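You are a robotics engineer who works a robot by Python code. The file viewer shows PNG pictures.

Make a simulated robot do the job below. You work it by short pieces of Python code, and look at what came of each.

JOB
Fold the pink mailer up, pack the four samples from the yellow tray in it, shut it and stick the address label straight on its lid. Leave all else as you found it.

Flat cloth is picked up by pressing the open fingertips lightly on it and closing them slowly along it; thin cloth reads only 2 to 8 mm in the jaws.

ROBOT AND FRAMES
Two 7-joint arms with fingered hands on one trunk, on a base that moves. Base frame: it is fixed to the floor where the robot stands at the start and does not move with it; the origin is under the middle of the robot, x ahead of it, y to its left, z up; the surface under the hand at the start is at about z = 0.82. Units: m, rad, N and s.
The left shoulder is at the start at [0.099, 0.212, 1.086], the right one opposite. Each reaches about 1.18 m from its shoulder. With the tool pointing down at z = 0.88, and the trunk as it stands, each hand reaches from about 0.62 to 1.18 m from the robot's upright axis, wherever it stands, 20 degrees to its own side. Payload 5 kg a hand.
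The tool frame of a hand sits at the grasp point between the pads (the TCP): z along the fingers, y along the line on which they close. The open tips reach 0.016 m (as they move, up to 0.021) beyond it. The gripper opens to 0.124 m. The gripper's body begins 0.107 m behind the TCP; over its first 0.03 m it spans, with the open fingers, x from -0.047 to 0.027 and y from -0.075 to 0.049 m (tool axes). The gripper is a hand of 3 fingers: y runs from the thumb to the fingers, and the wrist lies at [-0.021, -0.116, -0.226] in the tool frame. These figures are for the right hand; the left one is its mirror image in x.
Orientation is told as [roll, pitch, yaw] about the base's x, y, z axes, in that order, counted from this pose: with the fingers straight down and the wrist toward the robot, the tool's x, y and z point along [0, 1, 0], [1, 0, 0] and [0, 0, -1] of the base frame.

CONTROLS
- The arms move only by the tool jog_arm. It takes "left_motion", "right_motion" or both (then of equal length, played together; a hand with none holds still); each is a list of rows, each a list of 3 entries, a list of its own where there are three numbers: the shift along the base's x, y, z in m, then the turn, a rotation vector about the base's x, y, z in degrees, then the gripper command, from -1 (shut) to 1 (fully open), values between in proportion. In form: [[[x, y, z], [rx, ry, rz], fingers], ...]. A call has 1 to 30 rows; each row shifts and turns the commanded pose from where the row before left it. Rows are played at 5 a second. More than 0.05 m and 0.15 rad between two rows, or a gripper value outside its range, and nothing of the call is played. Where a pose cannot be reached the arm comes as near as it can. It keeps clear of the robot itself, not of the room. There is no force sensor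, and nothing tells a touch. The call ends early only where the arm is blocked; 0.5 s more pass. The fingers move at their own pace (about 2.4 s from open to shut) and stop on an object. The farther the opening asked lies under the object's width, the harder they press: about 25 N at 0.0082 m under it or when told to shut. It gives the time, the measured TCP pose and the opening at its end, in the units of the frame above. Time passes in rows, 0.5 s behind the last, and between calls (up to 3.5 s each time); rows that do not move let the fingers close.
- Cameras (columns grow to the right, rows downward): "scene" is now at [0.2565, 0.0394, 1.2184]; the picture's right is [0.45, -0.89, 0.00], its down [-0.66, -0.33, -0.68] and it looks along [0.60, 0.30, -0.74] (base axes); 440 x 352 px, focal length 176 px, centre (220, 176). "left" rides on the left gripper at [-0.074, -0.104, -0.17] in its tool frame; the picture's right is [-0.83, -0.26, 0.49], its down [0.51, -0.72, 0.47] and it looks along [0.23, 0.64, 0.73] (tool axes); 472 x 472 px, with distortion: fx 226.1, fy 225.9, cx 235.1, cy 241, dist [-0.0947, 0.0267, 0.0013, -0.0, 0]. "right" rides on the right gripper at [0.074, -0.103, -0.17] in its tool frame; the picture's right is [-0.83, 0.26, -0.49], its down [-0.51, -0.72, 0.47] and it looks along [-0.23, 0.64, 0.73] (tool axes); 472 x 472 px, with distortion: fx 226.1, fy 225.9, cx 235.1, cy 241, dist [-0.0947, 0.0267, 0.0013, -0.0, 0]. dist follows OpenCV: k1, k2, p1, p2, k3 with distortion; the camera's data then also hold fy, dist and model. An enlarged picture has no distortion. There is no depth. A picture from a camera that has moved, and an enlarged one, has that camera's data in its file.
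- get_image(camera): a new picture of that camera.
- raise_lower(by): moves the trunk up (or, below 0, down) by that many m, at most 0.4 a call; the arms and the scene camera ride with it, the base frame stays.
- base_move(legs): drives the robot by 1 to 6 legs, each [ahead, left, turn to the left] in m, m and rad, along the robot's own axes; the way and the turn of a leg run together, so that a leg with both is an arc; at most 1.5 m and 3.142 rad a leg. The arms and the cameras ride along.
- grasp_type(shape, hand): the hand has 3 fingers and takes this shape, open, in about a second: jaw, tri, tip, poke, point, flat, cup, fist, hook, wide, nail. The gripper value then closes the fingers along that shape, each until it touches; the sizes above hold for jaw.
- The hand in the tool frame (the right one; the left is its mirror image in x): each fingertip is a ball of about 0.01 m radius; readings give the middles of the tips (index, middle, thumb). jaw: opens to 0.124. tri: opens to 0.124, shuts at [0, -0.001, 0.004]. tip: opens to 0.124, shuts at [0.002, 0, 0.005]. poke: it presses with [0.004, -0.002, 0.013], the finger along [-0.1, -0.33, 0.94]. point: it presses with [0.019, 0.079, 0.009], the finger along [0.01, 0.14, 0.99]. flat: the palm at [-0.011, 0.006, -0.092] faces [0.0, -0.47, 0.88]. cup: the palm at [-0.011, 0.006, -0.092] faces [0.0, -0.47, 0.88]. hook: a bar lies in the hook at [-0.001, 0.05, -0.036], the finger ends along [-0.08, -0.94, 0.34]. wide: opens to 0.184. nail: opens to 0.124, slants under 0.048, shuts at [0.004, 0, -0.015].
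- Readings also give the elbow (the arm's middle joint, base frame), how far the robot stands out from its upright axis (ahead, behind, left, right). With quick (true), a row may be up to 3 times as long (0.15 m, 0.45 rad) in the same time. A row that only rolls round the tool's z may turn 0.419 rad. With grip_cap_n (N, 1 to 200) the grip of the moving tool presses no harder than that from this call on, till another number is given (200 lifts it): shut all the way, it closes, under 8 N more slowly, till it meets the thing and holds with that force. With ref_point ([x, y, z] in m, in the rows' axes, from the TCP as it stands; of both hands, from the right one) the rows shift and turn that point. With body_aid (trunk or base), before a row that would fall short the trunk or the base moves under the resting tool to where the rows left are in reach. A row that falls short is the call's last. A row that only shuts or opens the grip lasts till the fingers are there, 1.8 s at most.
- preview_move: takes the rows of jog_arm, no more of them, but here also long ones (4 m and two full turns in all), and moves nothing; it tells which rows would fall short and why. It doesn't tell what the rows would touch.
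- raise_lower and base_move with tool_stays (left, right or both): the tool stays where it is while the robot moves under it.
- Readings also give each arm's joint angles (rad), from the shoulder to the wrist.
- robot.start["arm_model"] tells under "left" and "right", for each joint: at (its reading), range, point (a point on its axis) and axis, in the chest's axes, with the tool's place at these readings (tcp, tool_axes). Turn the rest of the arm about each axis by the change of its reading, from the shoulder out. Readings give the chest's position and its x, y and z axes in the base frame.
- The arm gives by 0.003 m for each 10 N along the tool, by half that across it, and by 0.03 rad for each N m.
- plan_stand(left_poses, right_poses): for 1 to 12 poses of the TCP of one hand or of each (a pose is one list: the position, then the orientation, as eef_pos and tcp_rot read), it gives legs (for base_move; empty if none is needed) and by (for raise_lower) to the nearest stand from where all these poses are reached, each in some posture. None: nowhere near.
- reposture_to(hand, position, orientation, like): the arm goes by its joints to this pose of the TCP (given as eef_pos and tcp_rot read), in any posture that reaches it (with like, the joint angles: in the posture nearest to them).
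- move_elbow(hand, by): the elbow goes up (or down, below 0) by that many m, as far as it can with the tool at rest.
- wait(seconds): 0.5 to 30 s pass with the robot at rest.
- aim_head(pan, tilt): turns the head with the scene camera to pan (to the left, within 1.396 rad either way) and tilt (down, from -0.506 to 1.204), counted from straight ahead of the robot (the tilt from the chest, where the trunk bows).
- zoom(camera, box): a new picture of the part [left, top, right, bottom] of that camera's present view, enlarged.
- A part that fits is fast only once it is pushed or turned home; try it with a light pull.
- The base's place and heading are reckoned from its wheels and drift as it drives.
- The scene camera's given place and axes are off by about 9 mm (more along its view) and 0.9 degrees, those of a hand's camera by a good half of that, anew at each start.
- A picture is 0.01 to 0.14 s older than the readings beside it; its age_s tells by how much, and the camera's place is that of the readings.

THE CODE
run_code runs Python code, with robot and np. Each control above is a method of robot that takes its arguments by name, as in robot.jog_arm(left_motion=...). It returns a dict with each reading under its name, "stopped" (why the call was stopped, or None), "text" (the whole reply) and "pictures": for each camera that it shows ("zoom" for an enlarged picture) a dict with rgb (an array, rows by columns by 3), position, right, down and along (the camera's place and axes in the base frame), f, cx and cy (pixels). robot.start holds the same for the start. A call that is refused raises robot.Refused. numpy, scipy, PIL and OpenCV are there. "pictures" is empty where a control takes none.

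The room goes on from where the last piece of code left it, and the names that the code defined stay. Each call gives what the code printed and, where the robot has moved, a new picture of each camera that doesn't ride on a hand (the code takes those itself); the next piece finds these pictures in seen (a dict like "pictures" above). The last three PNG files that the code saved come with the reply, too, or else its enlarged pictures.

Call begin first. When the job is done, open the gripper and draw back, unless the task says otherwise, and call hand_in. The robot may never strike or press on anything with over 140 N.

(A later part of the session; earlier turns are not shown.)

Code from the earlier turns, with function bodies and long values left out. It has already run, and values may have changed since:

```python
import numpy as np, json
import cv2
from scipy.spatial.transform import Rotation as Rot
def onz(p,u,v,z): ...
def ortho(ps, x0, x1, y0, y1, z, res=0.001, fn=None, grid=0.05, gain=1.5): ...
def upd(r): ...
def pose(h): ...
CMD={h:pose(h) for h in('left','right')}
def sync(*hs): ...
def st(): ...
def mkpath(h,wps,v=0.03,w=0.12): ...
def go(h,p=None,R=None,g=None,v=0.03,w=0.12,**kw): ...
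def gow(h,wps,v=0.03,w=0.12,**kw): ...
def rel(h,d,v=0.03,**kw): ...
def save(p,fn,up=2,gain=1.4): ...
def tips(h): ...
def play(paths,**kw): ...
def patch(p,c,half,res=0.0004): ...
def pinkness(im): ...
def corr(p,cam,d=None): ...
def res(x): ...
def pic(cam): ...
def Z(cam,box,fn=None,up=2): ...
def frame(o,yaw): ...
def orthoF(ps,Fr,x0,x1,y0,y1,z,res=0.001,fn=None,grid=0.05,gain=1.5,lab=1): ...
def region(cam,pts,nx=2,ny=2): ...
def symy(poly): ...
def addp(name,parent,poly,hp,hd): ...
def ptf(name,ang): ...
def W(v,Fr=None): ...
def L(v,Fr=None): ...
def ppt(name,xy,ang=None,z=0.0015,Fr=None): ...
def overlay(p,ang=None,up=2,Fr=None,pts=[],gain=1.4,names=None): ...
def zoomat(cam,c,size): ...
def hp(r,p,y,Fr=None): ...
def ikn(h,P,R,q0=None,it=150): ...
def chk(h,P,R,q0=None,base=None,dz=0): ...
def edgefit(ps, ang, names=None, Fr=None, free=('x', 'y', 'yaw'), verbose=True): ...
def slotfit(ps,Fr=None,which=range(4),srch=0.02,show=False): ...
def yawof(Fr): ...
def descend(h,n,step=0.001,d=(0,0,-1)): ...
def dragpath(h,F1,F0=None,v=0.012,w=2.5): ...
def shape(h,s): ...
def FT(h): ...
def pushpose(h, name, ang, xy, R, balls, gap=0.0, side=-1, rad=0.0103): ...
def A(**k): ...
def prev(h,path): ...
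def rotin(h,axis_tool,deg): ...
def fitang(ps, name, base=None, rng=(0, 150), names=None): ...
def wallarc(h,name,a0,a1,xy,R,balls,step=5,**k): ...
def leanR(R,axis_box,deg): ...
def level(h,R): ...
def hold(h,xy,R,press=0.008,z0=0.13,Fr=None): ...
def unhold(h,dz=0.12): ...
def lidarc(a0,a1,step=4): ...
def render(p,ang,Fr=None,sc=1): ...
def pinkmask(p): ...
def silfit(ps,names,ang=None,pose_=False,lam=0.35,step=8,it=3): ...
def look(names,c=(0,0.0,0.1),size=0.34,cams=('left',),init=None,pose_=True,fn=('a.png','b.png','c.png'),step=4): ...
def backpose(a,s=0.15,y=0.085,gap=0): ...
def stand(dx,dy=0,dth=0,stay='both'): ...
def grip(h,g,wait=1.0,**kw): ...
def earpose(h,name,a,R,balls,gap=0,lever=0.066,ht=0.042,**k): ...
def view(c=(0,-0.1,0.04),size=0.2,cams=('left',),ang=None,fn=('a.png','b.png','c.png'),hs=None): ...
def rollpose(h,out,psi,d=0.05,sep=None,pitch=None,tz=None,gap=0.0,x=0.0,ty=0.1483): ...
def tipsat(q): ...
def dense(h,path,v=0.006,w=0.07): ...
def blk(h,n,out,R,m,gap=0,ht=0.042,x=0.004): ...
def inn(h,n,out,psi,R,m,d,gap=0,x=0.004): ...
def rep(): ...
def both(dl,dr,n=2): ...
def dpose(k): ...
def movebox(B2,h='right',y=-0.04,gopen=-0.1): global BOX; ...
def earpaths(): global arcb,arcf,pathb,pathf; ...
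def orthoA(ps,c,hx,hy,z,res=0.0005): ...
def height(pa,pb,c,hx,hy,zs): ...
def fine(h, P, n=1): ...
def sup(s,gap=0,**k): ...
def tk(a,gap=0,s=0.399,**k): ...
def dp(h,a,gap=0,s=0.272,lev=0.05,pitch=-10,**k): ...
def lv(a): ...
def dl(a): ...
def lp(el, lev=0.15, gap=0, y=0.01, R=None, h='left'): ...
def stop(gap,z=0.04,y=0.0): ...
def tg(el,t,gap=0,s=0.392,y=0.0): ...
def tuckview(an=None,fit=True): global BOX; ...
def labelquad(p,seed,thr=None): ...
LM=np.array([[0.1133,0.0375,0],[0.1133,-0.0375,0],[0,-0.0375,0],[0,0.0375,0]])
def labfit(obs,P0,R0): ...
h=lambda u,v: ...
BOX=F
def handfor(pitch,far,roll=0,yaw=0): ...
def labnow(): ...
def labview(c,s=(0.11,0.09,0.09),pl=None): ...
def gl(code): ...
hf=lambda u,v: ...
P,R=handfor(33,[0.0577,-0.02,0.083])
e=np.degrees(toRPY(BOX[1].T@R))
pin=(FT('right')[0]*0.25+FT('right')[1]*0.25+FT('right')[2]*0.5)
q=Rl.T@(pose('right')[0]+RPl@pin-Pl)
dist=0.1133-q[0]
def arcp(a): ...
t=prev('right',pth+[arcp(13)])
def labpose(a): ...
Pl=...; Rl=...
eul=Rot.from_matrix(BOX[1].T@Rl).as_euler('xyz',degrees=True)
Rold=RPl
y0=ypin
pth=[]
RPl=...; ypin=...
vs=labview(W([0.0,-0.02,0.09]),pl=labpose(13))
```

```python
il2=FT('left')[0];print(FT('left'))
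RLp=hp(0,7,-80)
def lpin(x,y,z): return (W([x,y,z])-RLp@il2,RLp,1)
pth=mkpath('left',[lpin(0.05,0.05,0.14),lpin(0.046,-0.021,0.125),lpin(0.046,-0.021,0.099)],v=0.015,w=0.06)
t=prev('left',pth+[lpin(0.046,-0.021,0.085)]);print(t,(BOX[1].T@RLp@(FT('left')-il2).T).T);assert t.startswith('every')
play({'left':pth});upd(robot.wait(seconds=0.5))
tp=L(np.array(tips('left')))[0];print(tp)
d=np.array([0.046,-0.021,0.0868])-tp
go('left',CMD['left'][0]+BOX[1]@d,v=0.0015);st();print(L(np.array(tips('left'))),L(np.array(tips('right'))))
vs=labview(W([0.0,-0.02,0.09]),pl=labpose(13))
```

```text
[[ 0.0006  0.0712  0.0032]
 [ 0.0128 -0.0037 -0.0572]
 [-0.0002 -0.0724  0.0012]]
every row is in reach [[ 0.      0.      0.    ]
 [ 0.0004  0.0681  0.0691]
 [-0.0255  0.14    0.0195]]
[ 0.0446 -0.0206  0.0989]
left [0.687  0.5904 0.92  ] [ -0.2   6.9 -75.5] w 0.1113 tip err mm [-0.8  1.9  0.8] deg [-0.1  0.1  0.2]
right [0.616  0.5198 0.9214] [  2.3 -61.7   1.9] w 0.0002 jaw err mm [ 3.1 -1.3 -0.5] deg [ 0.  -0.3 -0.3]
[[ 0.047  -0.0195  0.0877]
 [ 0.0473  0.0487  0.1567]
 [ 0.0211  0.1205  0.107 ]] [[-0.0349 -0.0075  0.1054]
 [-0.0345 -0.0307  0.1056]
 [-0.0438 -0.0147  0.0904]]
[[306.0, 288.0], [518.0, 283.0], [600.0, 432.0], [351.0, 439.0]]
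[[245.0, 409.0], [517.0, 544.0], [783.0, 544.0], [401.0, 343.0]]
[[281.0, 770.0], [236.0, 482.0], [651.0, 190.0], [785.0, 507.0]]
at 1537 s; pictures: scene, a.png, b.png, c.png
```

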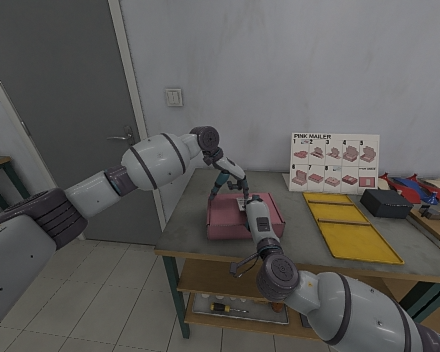

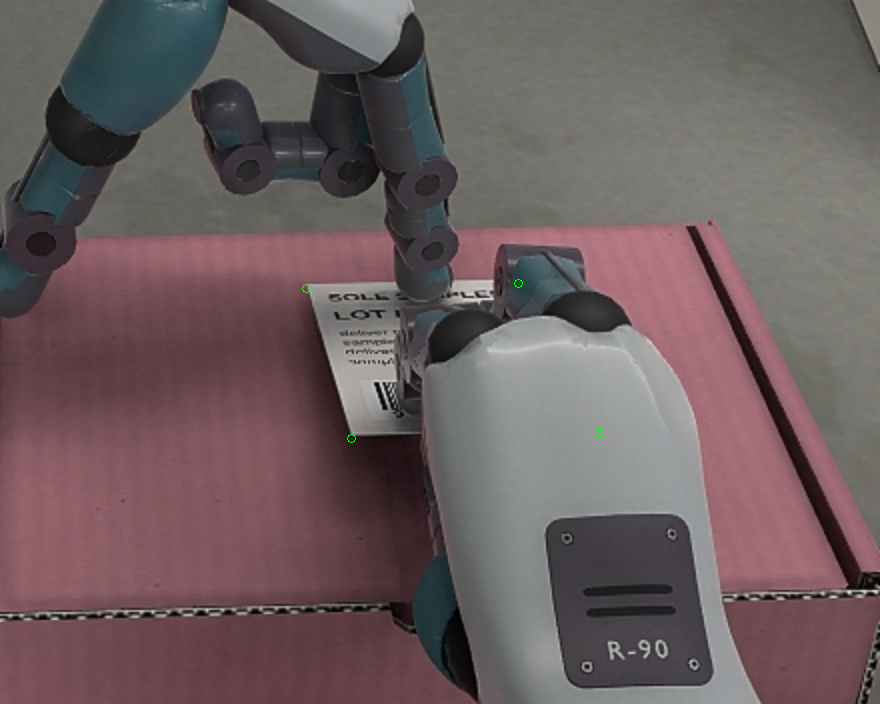

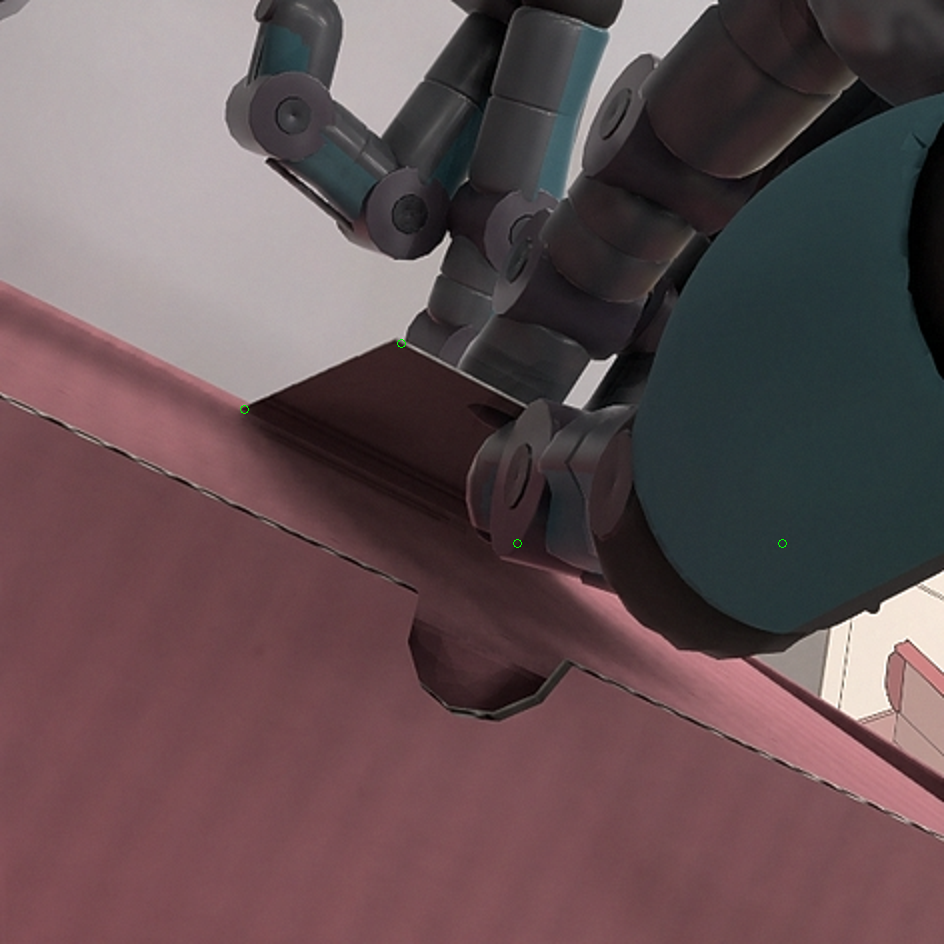

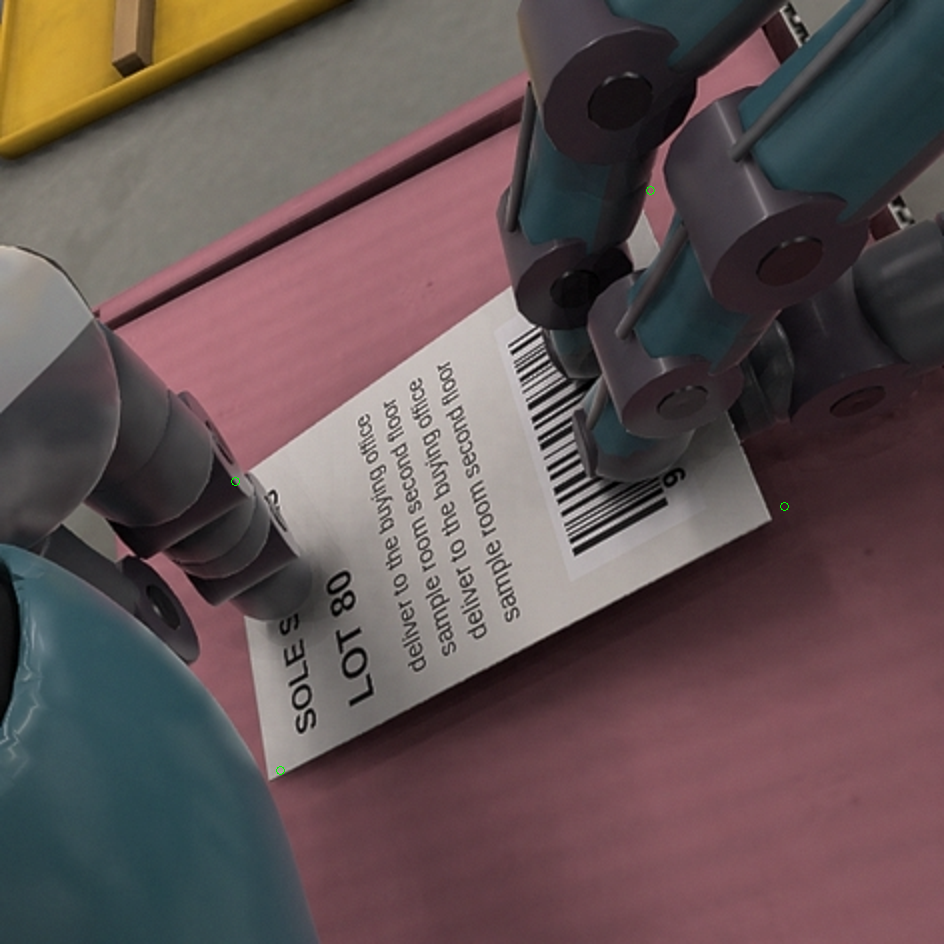

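```python
rel('left',[0,0,-0.002],v=0.001)
Pr,Rr=CMD['right']
play({'right':[(Pr+Rr[:,1]*0.002,Rr,-0.9),(Pr+Rr[:,1]*0.004,Rr,-0.8),(Pr+Rr[:,1]*0.005,Rr,-0.75)]});upd(robot.wait(seconds=1.0))
st();print(L(np.array(tips('left')))[0],L(np.array(tips('right'))))
save(zoomat('left',W([0,-0.02,0.09]),0.09),'a.png')
go('right',CMD['right'][0]+BOX[1]@np.array([-0.032,0,0.0]),v=0.002)
st();print(L(np.array(tips('left')))[0],L(np.array(tips('right'))))
save(zoomat('left',W([0,-0.02,0.08]),0.09),'b.png');save(zoomat('right',W([-0.02,-0.02,0.08]),0.09),'c.png')
```

```text
left [0.6869 0.5892 0.9215] [  0.1   6.3 -75.4] w 0.1104 tip err mm [-0.9  0.7  4.3] deg [-0.7 -0.2  0.2]
right [0.6166 0.5197 0.9263] [  2.5 -61.6   1.8] w 0.0136 jaw err mm [ 1.3 -1.5  0. ] deg [ 0.1 -0.2 -0.3]
[ 0.0433 -0.0087  0.0886] [[-0.0291 -0.0068  0.1178]
 [-0.0291 -0.0316  0.1179]
 [-0.047  -0.0149  0.0868]]
left [0.6851 0.589  0.9196] [ -0.1   6.9 -75.5] w 0.1184 tip err mm [-2.7  0.5  2.4] deg [-0.1  0.   0.1]
right [0.5855 0.5167 0.9264] [  2.5 -61.6   1.9] w 0.0152 jaw err mm [ 2.1 -2.1  0.1] deg [ 0.1 -0.2 -0.2]
[ 0.0433 -0.0202  0.0875] [[-0.0604 -0.0074  0.1179]
 [-0.0603 -0.0322  0.118 ]
 [-0.0782 -0.0155  0.0869]]
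at 1546 s; pictures: scene, a.png, b.png, c.png
```

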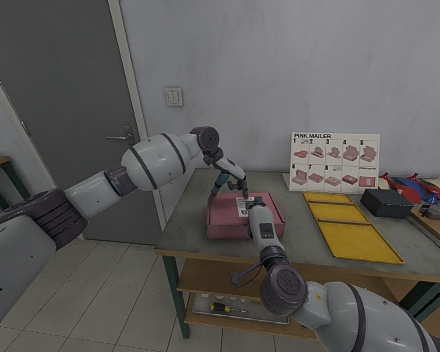

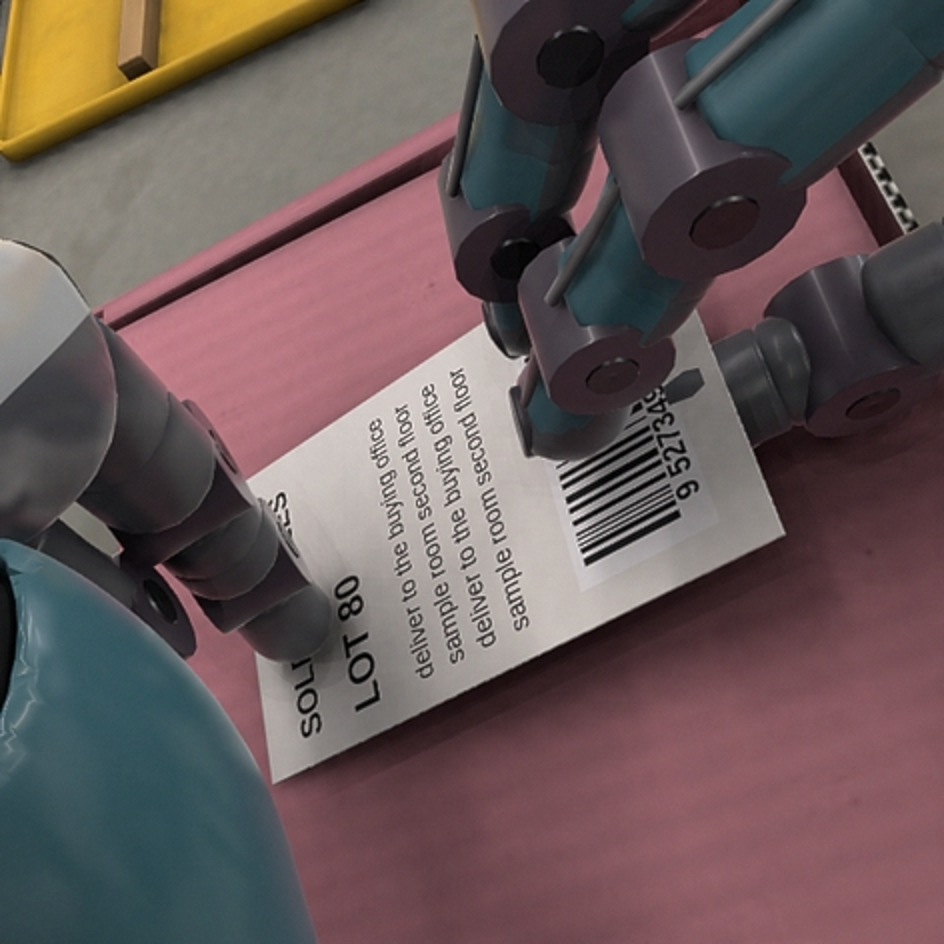

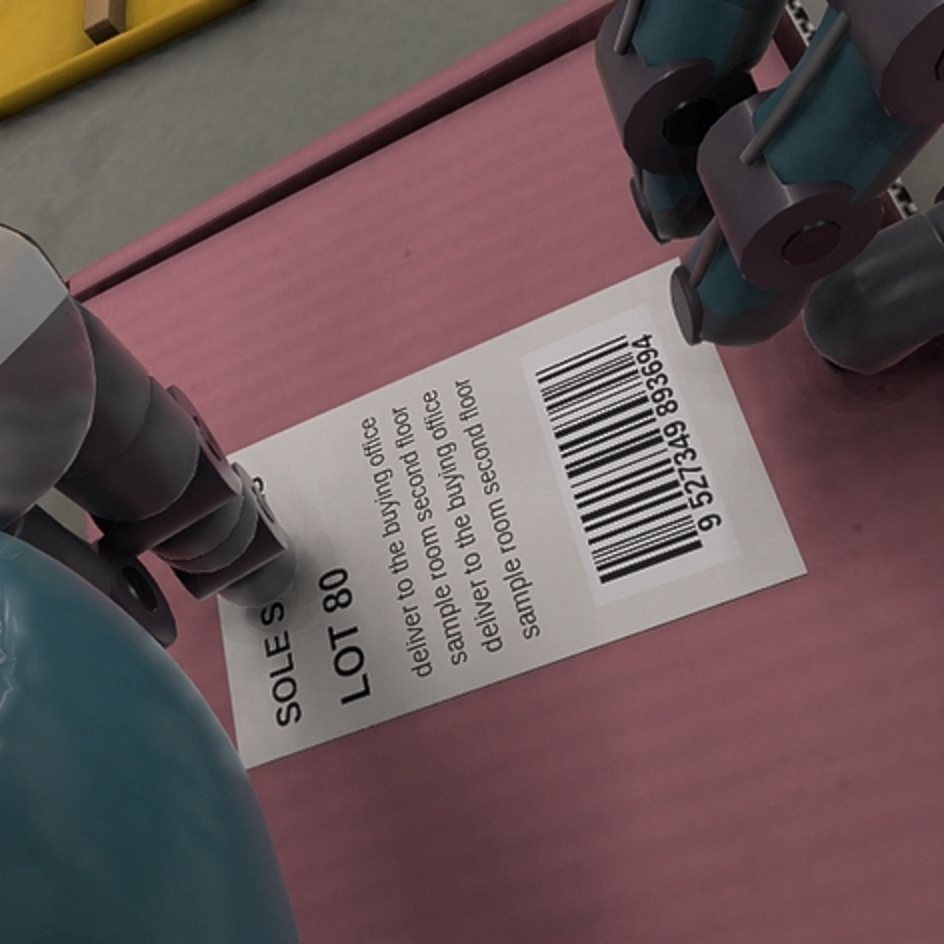

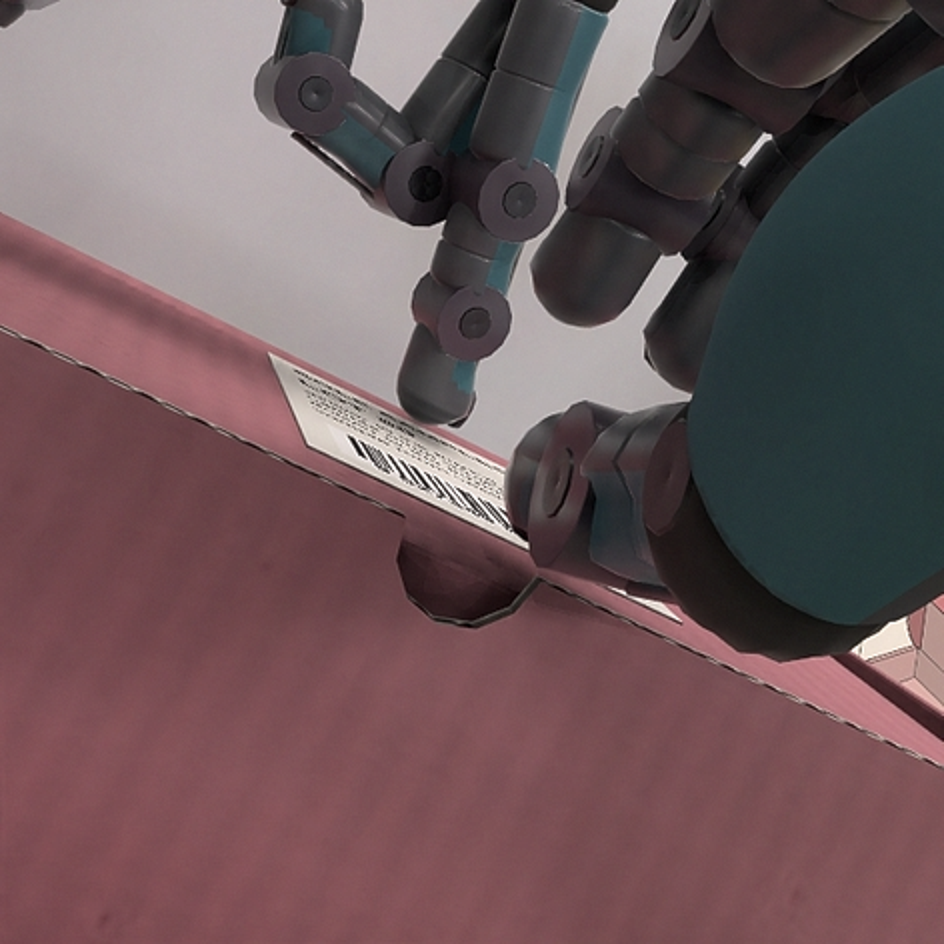

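```python
go('right',CMD['right'][0]+BOX[1]@np.array([-0.004,0,0.02]),v=0.007)
gow('right',[(CMD['right'][0]+BOX[1]@np.array([-0.02,0,0.05]),),(W([-0.08,-0.22,0.2]),hp(0,0,40),1)],v=0.025,w=0.08)
rel('left',[0,0,0.012],v=0.003);gow('left',[lpin(0.046,-0.021,0.13),lpin(0.03,0.11,0.15)],v=0.025);upd(robot.wait(seconds=0.5))
def labmeas():
    vs=[zoomat(cam,W([0,0,0.07]),k) for cam,k in(('scene',0.17),('right',0.16),('left',0.16))]
    out=[]
    for p,f in zip(vs,('a.png','b.png','c.png')):
        orthoF([p],BOX,-0.115,0.115,-0.155,0.155,0.8205+0.0752-BOX[0][2],0.00035,f,grid=0.025,gain=1.3)
        q=labelquad(p,W([0.0,-0.02,0.075]))
        X=np.array([L(onz(p,u,v,0.8205+0.075)) for u,v in q])[:,:2]
        r=cv2.minAreaRect(np.float32(X*1000));print(np.round(X,4).tolist(),np.round(r[0],1),np.round(r[1],1),round((r[2]+45)%90-45,2))
    return vs
vs=labmeas()
```

```text
[[0.0601, -0.0573], [-0.056, -0.0549], [-0.0552, 0.0196], [0.0603, 0.0182]] [  2.4 -18.8] [ 75.5 116.3] -0.71
[[0.0592, -0.0552], [-0.0567, -0.0572], [-0.0551, 0.0179], [0.0594, 0.0194]] [  1.3 -18.9] [117.1  75.1] 0.73
[[-0.0537, -0.0531], [-0.052, 0.0212], [0.0619, 0.0165], [0.0604, -0.0585]] [  4.2 -18.7] [ 75.  115.6] -2.37
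at 1555 s; pictures: scene, a.png, b.png, c.png
```

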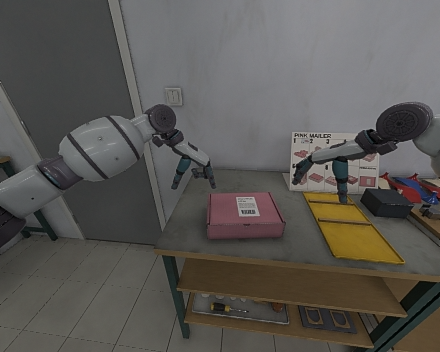

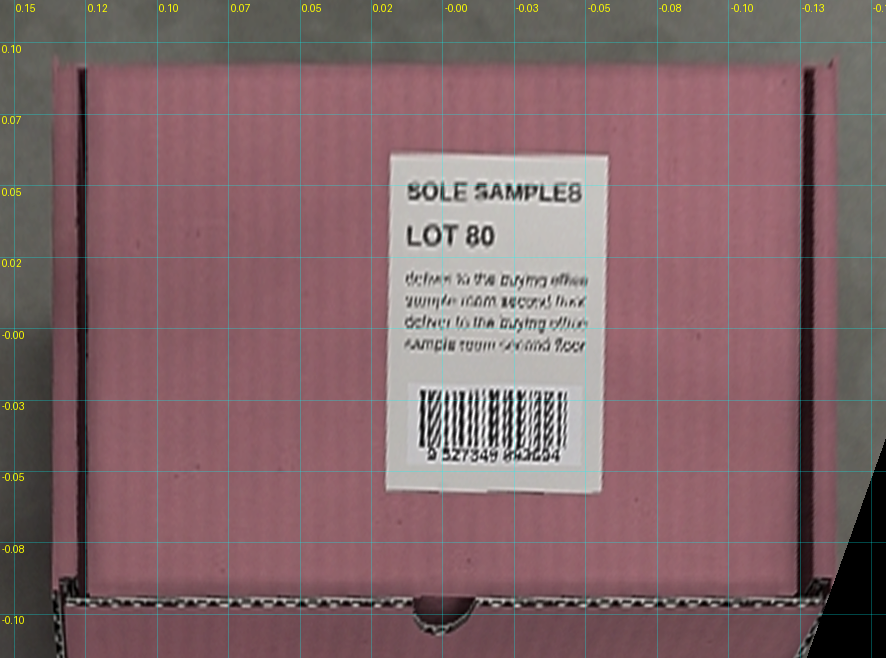

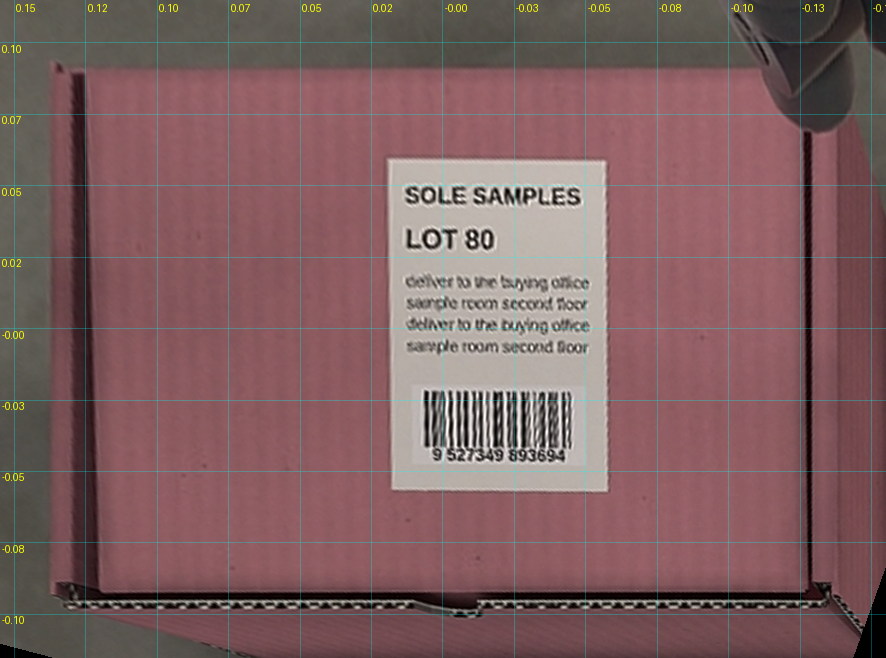

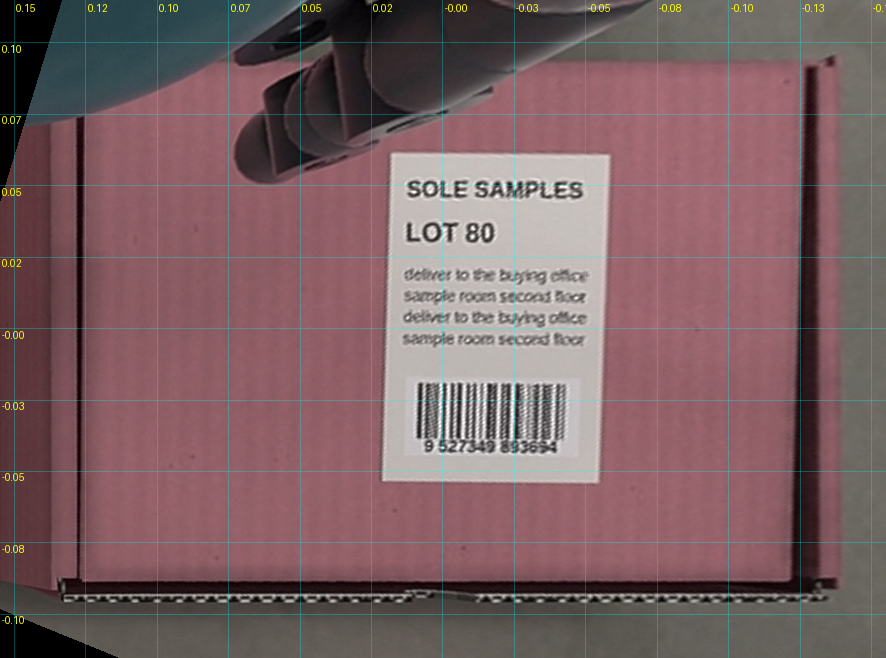

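```python
def presspt(x,y,depth=0.0055):
    zc=0.0765-(0.094-x)*0.028+0.0108
    gow('left',[lpin(x,y,0.108)],v=0.02);go('left',*lpin(x,y,zc+0.003),v=0.006)
    r=go('left',*lpin(x,y,zc-depth),v=0.002);upd(robot.wait(seconds=1.5))
    print((x,y),'err',np.round((pose('left')[0]-CMD['left'][0])*1000,1),'tip',L(np.array(tips('left')))[0])
    gow('left',[lpin(x,y,zc+0.003)],v=0.004);go('left',*lpin(x,y,0.108),v=0.01)
    return r
go('left',*lpin(0.0,0.0,0.125),v=0.025)
for xy in[(0.002,-0.019),(0.045,0.004),(0.045,-0.042),(0.002,-0.042),(-0.042,-0.042),(-0.042,-0.019),(-0.042,0.004),(0.002,0.004)]:
    if presspt(*xy).get('bad'): break
gow('left',[lpin(0.0,0.02,0.14),lpin(0.0,0.16,0.17)],v=0.025);upd(robot.wait(seconds=0.5))
vs=labmeas()
```

```text
(0.002, -0.019) err [-0.4  1.   2.8] tip [ 0.0008 -0.0194  0.0834]
(0.045, 0.004) err [-1.6  1.7  2.4] tip [0.0432 0.0061 0.0832]
(0.045, -0.042) err [-0.5  0.4  2. ] tip [ 0.0441 -0.0413  0.0827]
(0.002, -0.042) err [-0.1  0.6  1.8] tip [ 0.0017 -0.0411  0.0817]
(-0.042, -0.042) err [0.3 1.2 2.2] tip [-0.0419 -0.0406  0.0808]
(-0.042, -0.019) err [-0.6  2.1  1.8] tip [-0.0427 -0.0166  0.0804]
(-0.042, 0.004) err [-0.6  1.9  2.1] tip [-0.0426  0.0062  0.0806]
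(0.002, 0.004) err [-0.4  0.3  2.3] tip [0.0012 0.0046 0.082 ]
[[0.0605, -0.0571], [-0.0567, -0.0545], [-0.0559, 0.02], [0.0607, 0.0176]] [  2.3 -18.6] [ 74.7 118. ] -1.16
[[0.0592, -0.0552], [-0.0567, -0.0572], [-0.0551, 0.0179], [0.0594, 0.0194]] [  1.3 -18.9] [117.1  75.1] 0.73
[[-0.0536, -0.0542], [-0.0524, 0.0199], [0.0624, 0.0152], [0.0612, -0.0601]] [  4.4 -20.1] [ 75.3 116.8] -2.36
at 1617 s; pictures: scene, a.png, b.png, c.png
```

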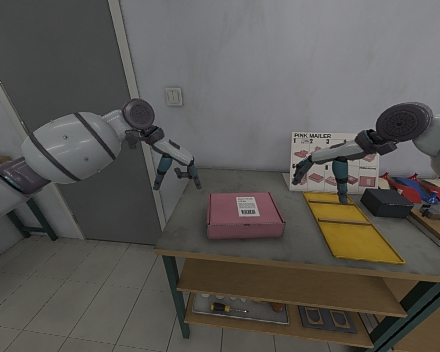

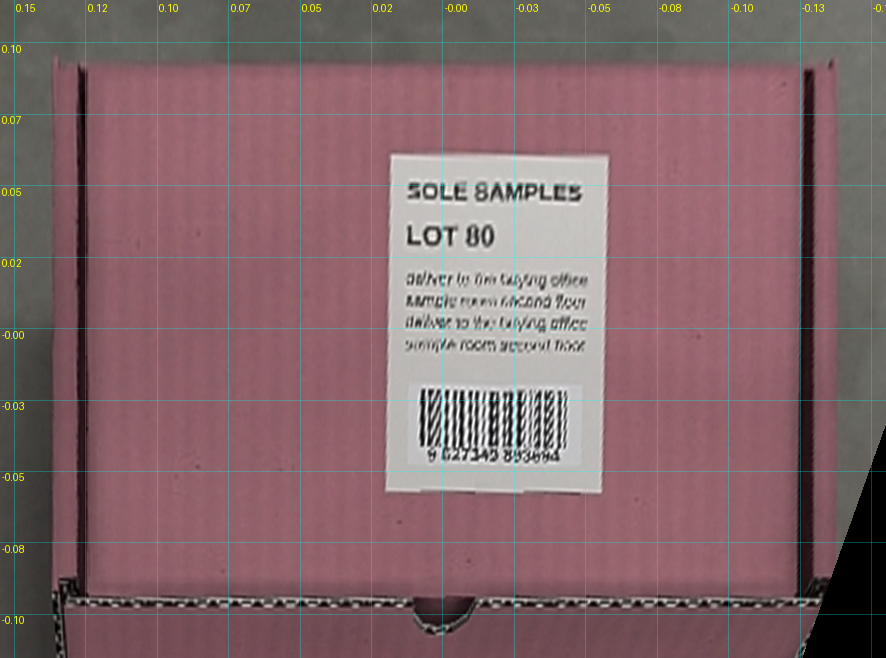

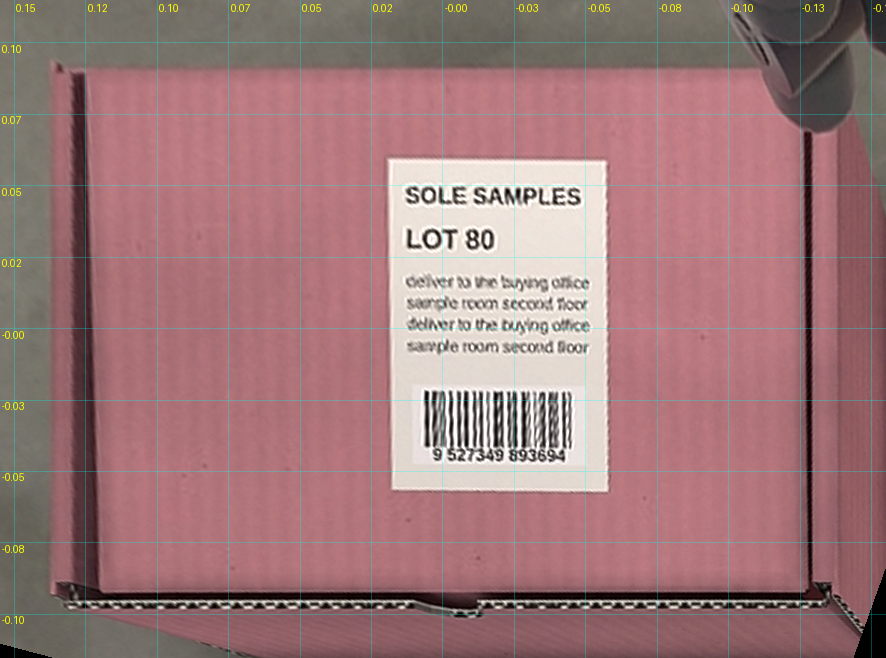

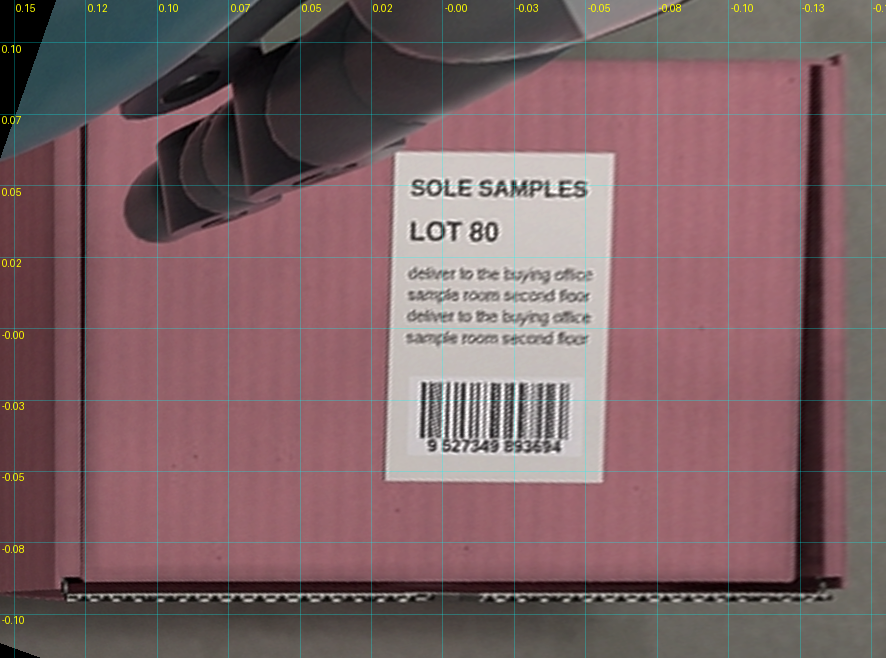

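```python
go('left',*lpin(0.0,0.0,0.125),v=0.025)
presspt(0.002,-0.019,0.0085)
x,y=-0.040,0.002;zc=0.0765-(0.094-x)*0.028+0.0108
gow('left',[lpin(x,y,0.108)],v=0.02);go('left',*lpin(x,y,zc+0.003),v=0.006);go('left',*lpin(x,y,zc-0.005),v=0.002)
upd(robot.wait(seconds=0.5));print(L(np.array(tips('left')))[0],np.round((pose('left')[0]-CMD['left'][0])*1000,1))
go('left',*lpin(x,y-0.02,zc-0.005),v=0.002);print(L(np.array(tips('left')))[0],np.round((pose('left')[0]-CMD['left'][0])*1000,1))
go('left',*lpin(x,y-0.02,zc+0.004),v=0.003)
gow('left',[lpin(x,0.0,0.14),lpin(0.0,0.16,0.17)],v=0.025);upd(robot.wait(seconds=0.5))
vs=labmeas()
```

```text
(0.002, -0.019) err [-1.6  0.9  4.1] tip [ 0.0001 -0.0178  0.081 ]
[-0.0404  0.0034  0.0796] [-0.1  1.1  0.6]
[-0.04   -0.0095  0.0812] [1.8 0.8 2.6]
[[0.0603, -0.0576], [-0.0568, -0.055], [-0.0561, 0.0196], [0.0605, 0.018]] [  2.1 -19. ] [ 75.6 117.4] -0.76
[[0.0592, -0.0551], [-0.0567, -0.0571], [-0.0551, 0.018], [0.0594, 0.0195]] [  1.3 -18.8] [117.1  75.1] 0.73
[[-0.0543, -0.0529], [-0.0536, 0.0215], [0.06, 0.0171], [0.0594, -0.0585]] [  2.9 -18.5] [ 75.5 115.9] -2.22
at 1636 s; pictures: scene, a.png, b.png, c.png
```

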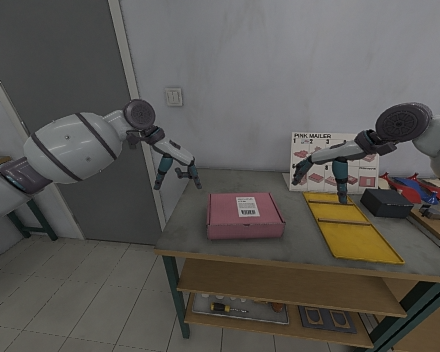

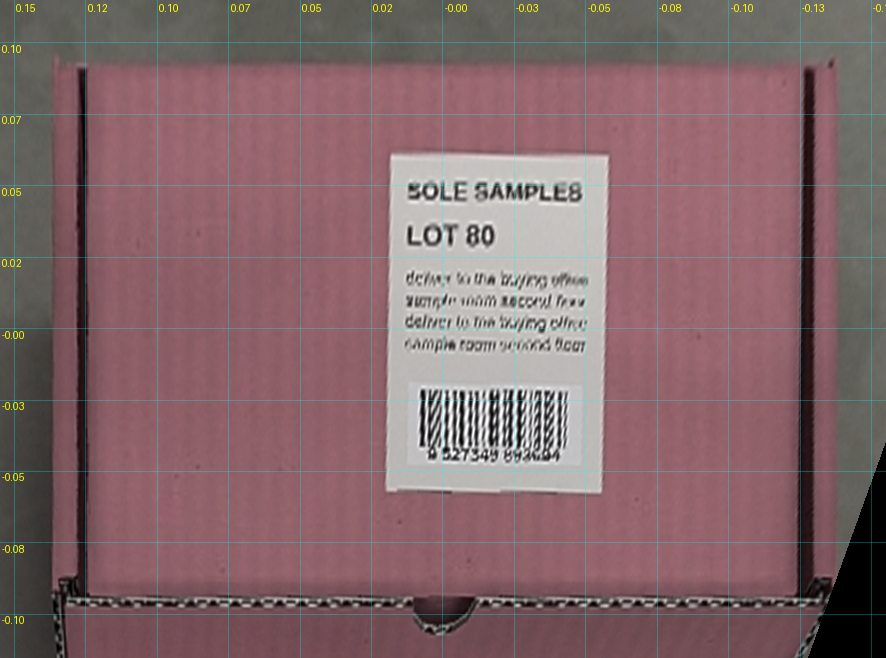

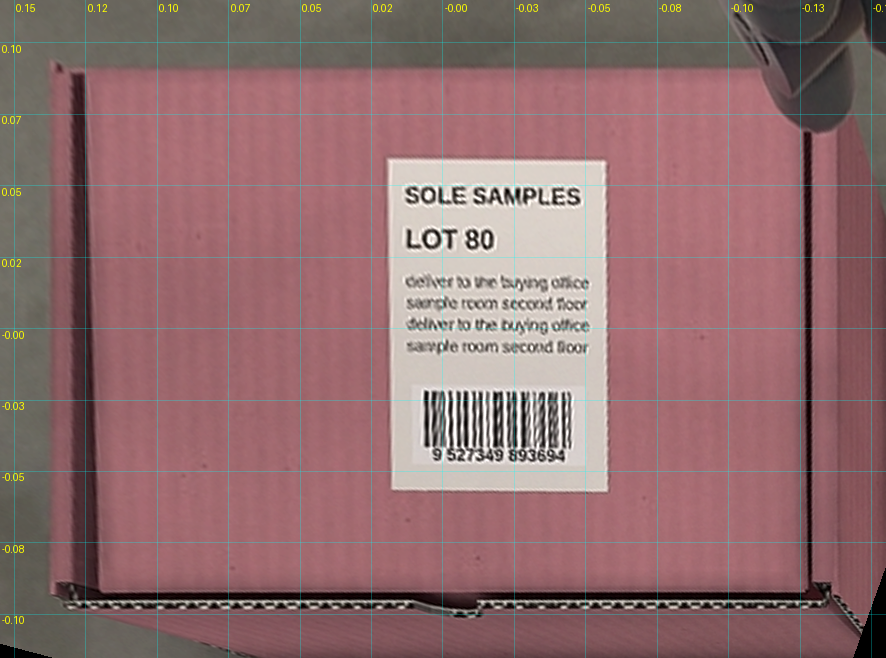

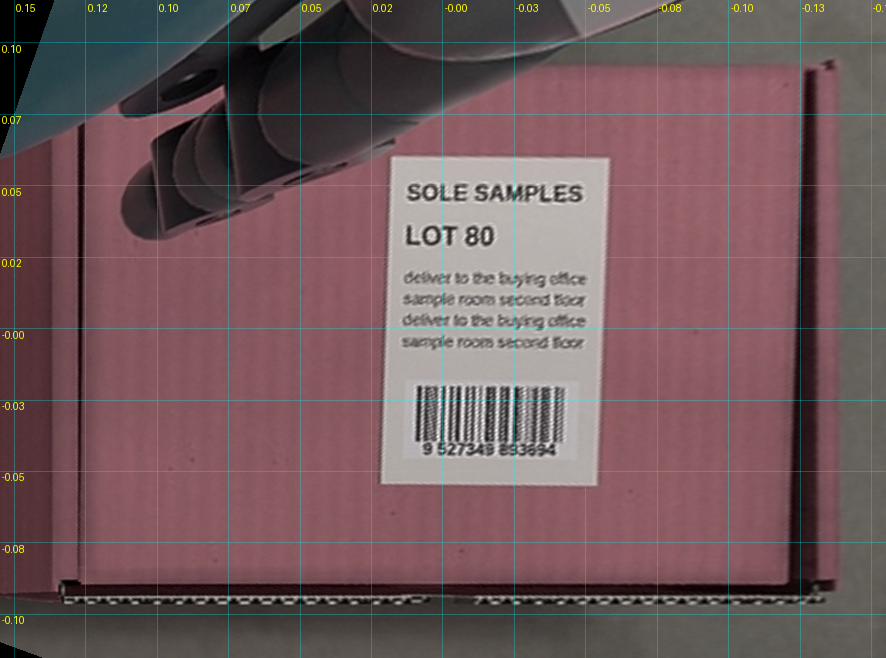

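```python
gow('left',[(W([-0.12,0.30,0.25]),hp(0,0,-45))],v=0.03)
gow('right',[(W([-0.14,-0.30,0.26]),hp(0,0,40),1)],v=0.03)
shape('left','jaw');upd(robot.wait(seconds=30));st()
p=pic('scene');save(p,'a.png')
ortho([zoomat('scene',[0.70,0.08,0.83],0.36)],0.42,0.92,-0.22,0.32,0.832,0.0007,'b.png',grid=0.05)
save(zoomat('scene',W([0,0,0.05]),0.19),'c.png')
```

```text
left [0.5138 0.8288 1.0728] [  0.   -0.1 -40.5] w 0.1166 jaw err mm [-0.4  0.6  2.3] deg [-0.  -0.   0.1]
right [0.5441 0.2247 1.0803] [ 0.  -0.1 44.6] w 0.1208 jaw err mm [ 3.8 -3.8 -0.2] deg [ 0.  -0.   0.2]
at 1672 s; pictures: scene, a.png, b.png, c.png
```

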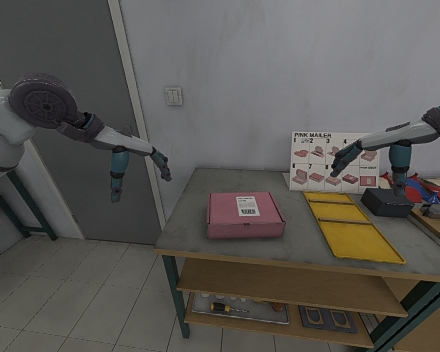

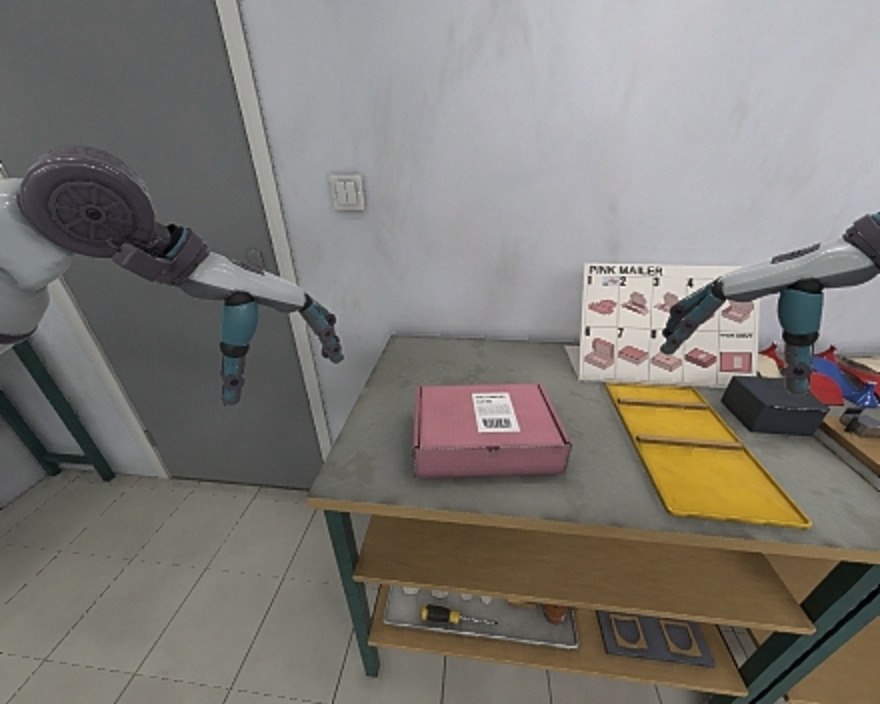

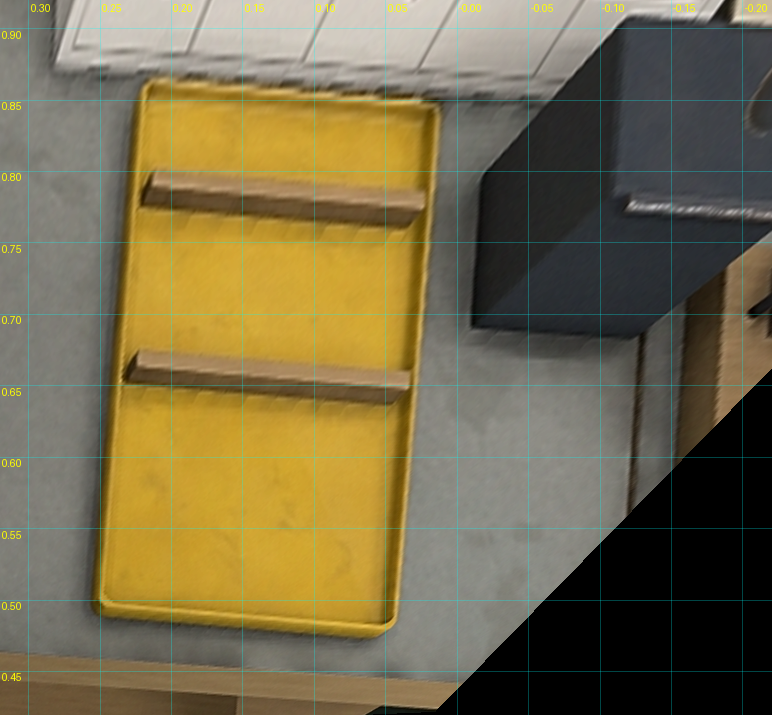

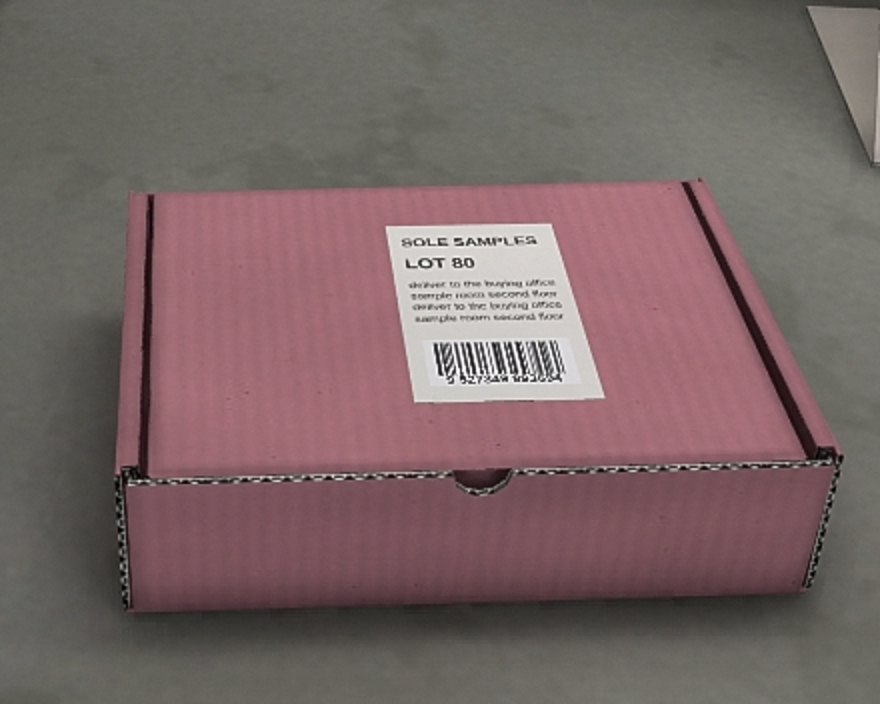

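Request:
hand_in()

```text
Handed in.
```

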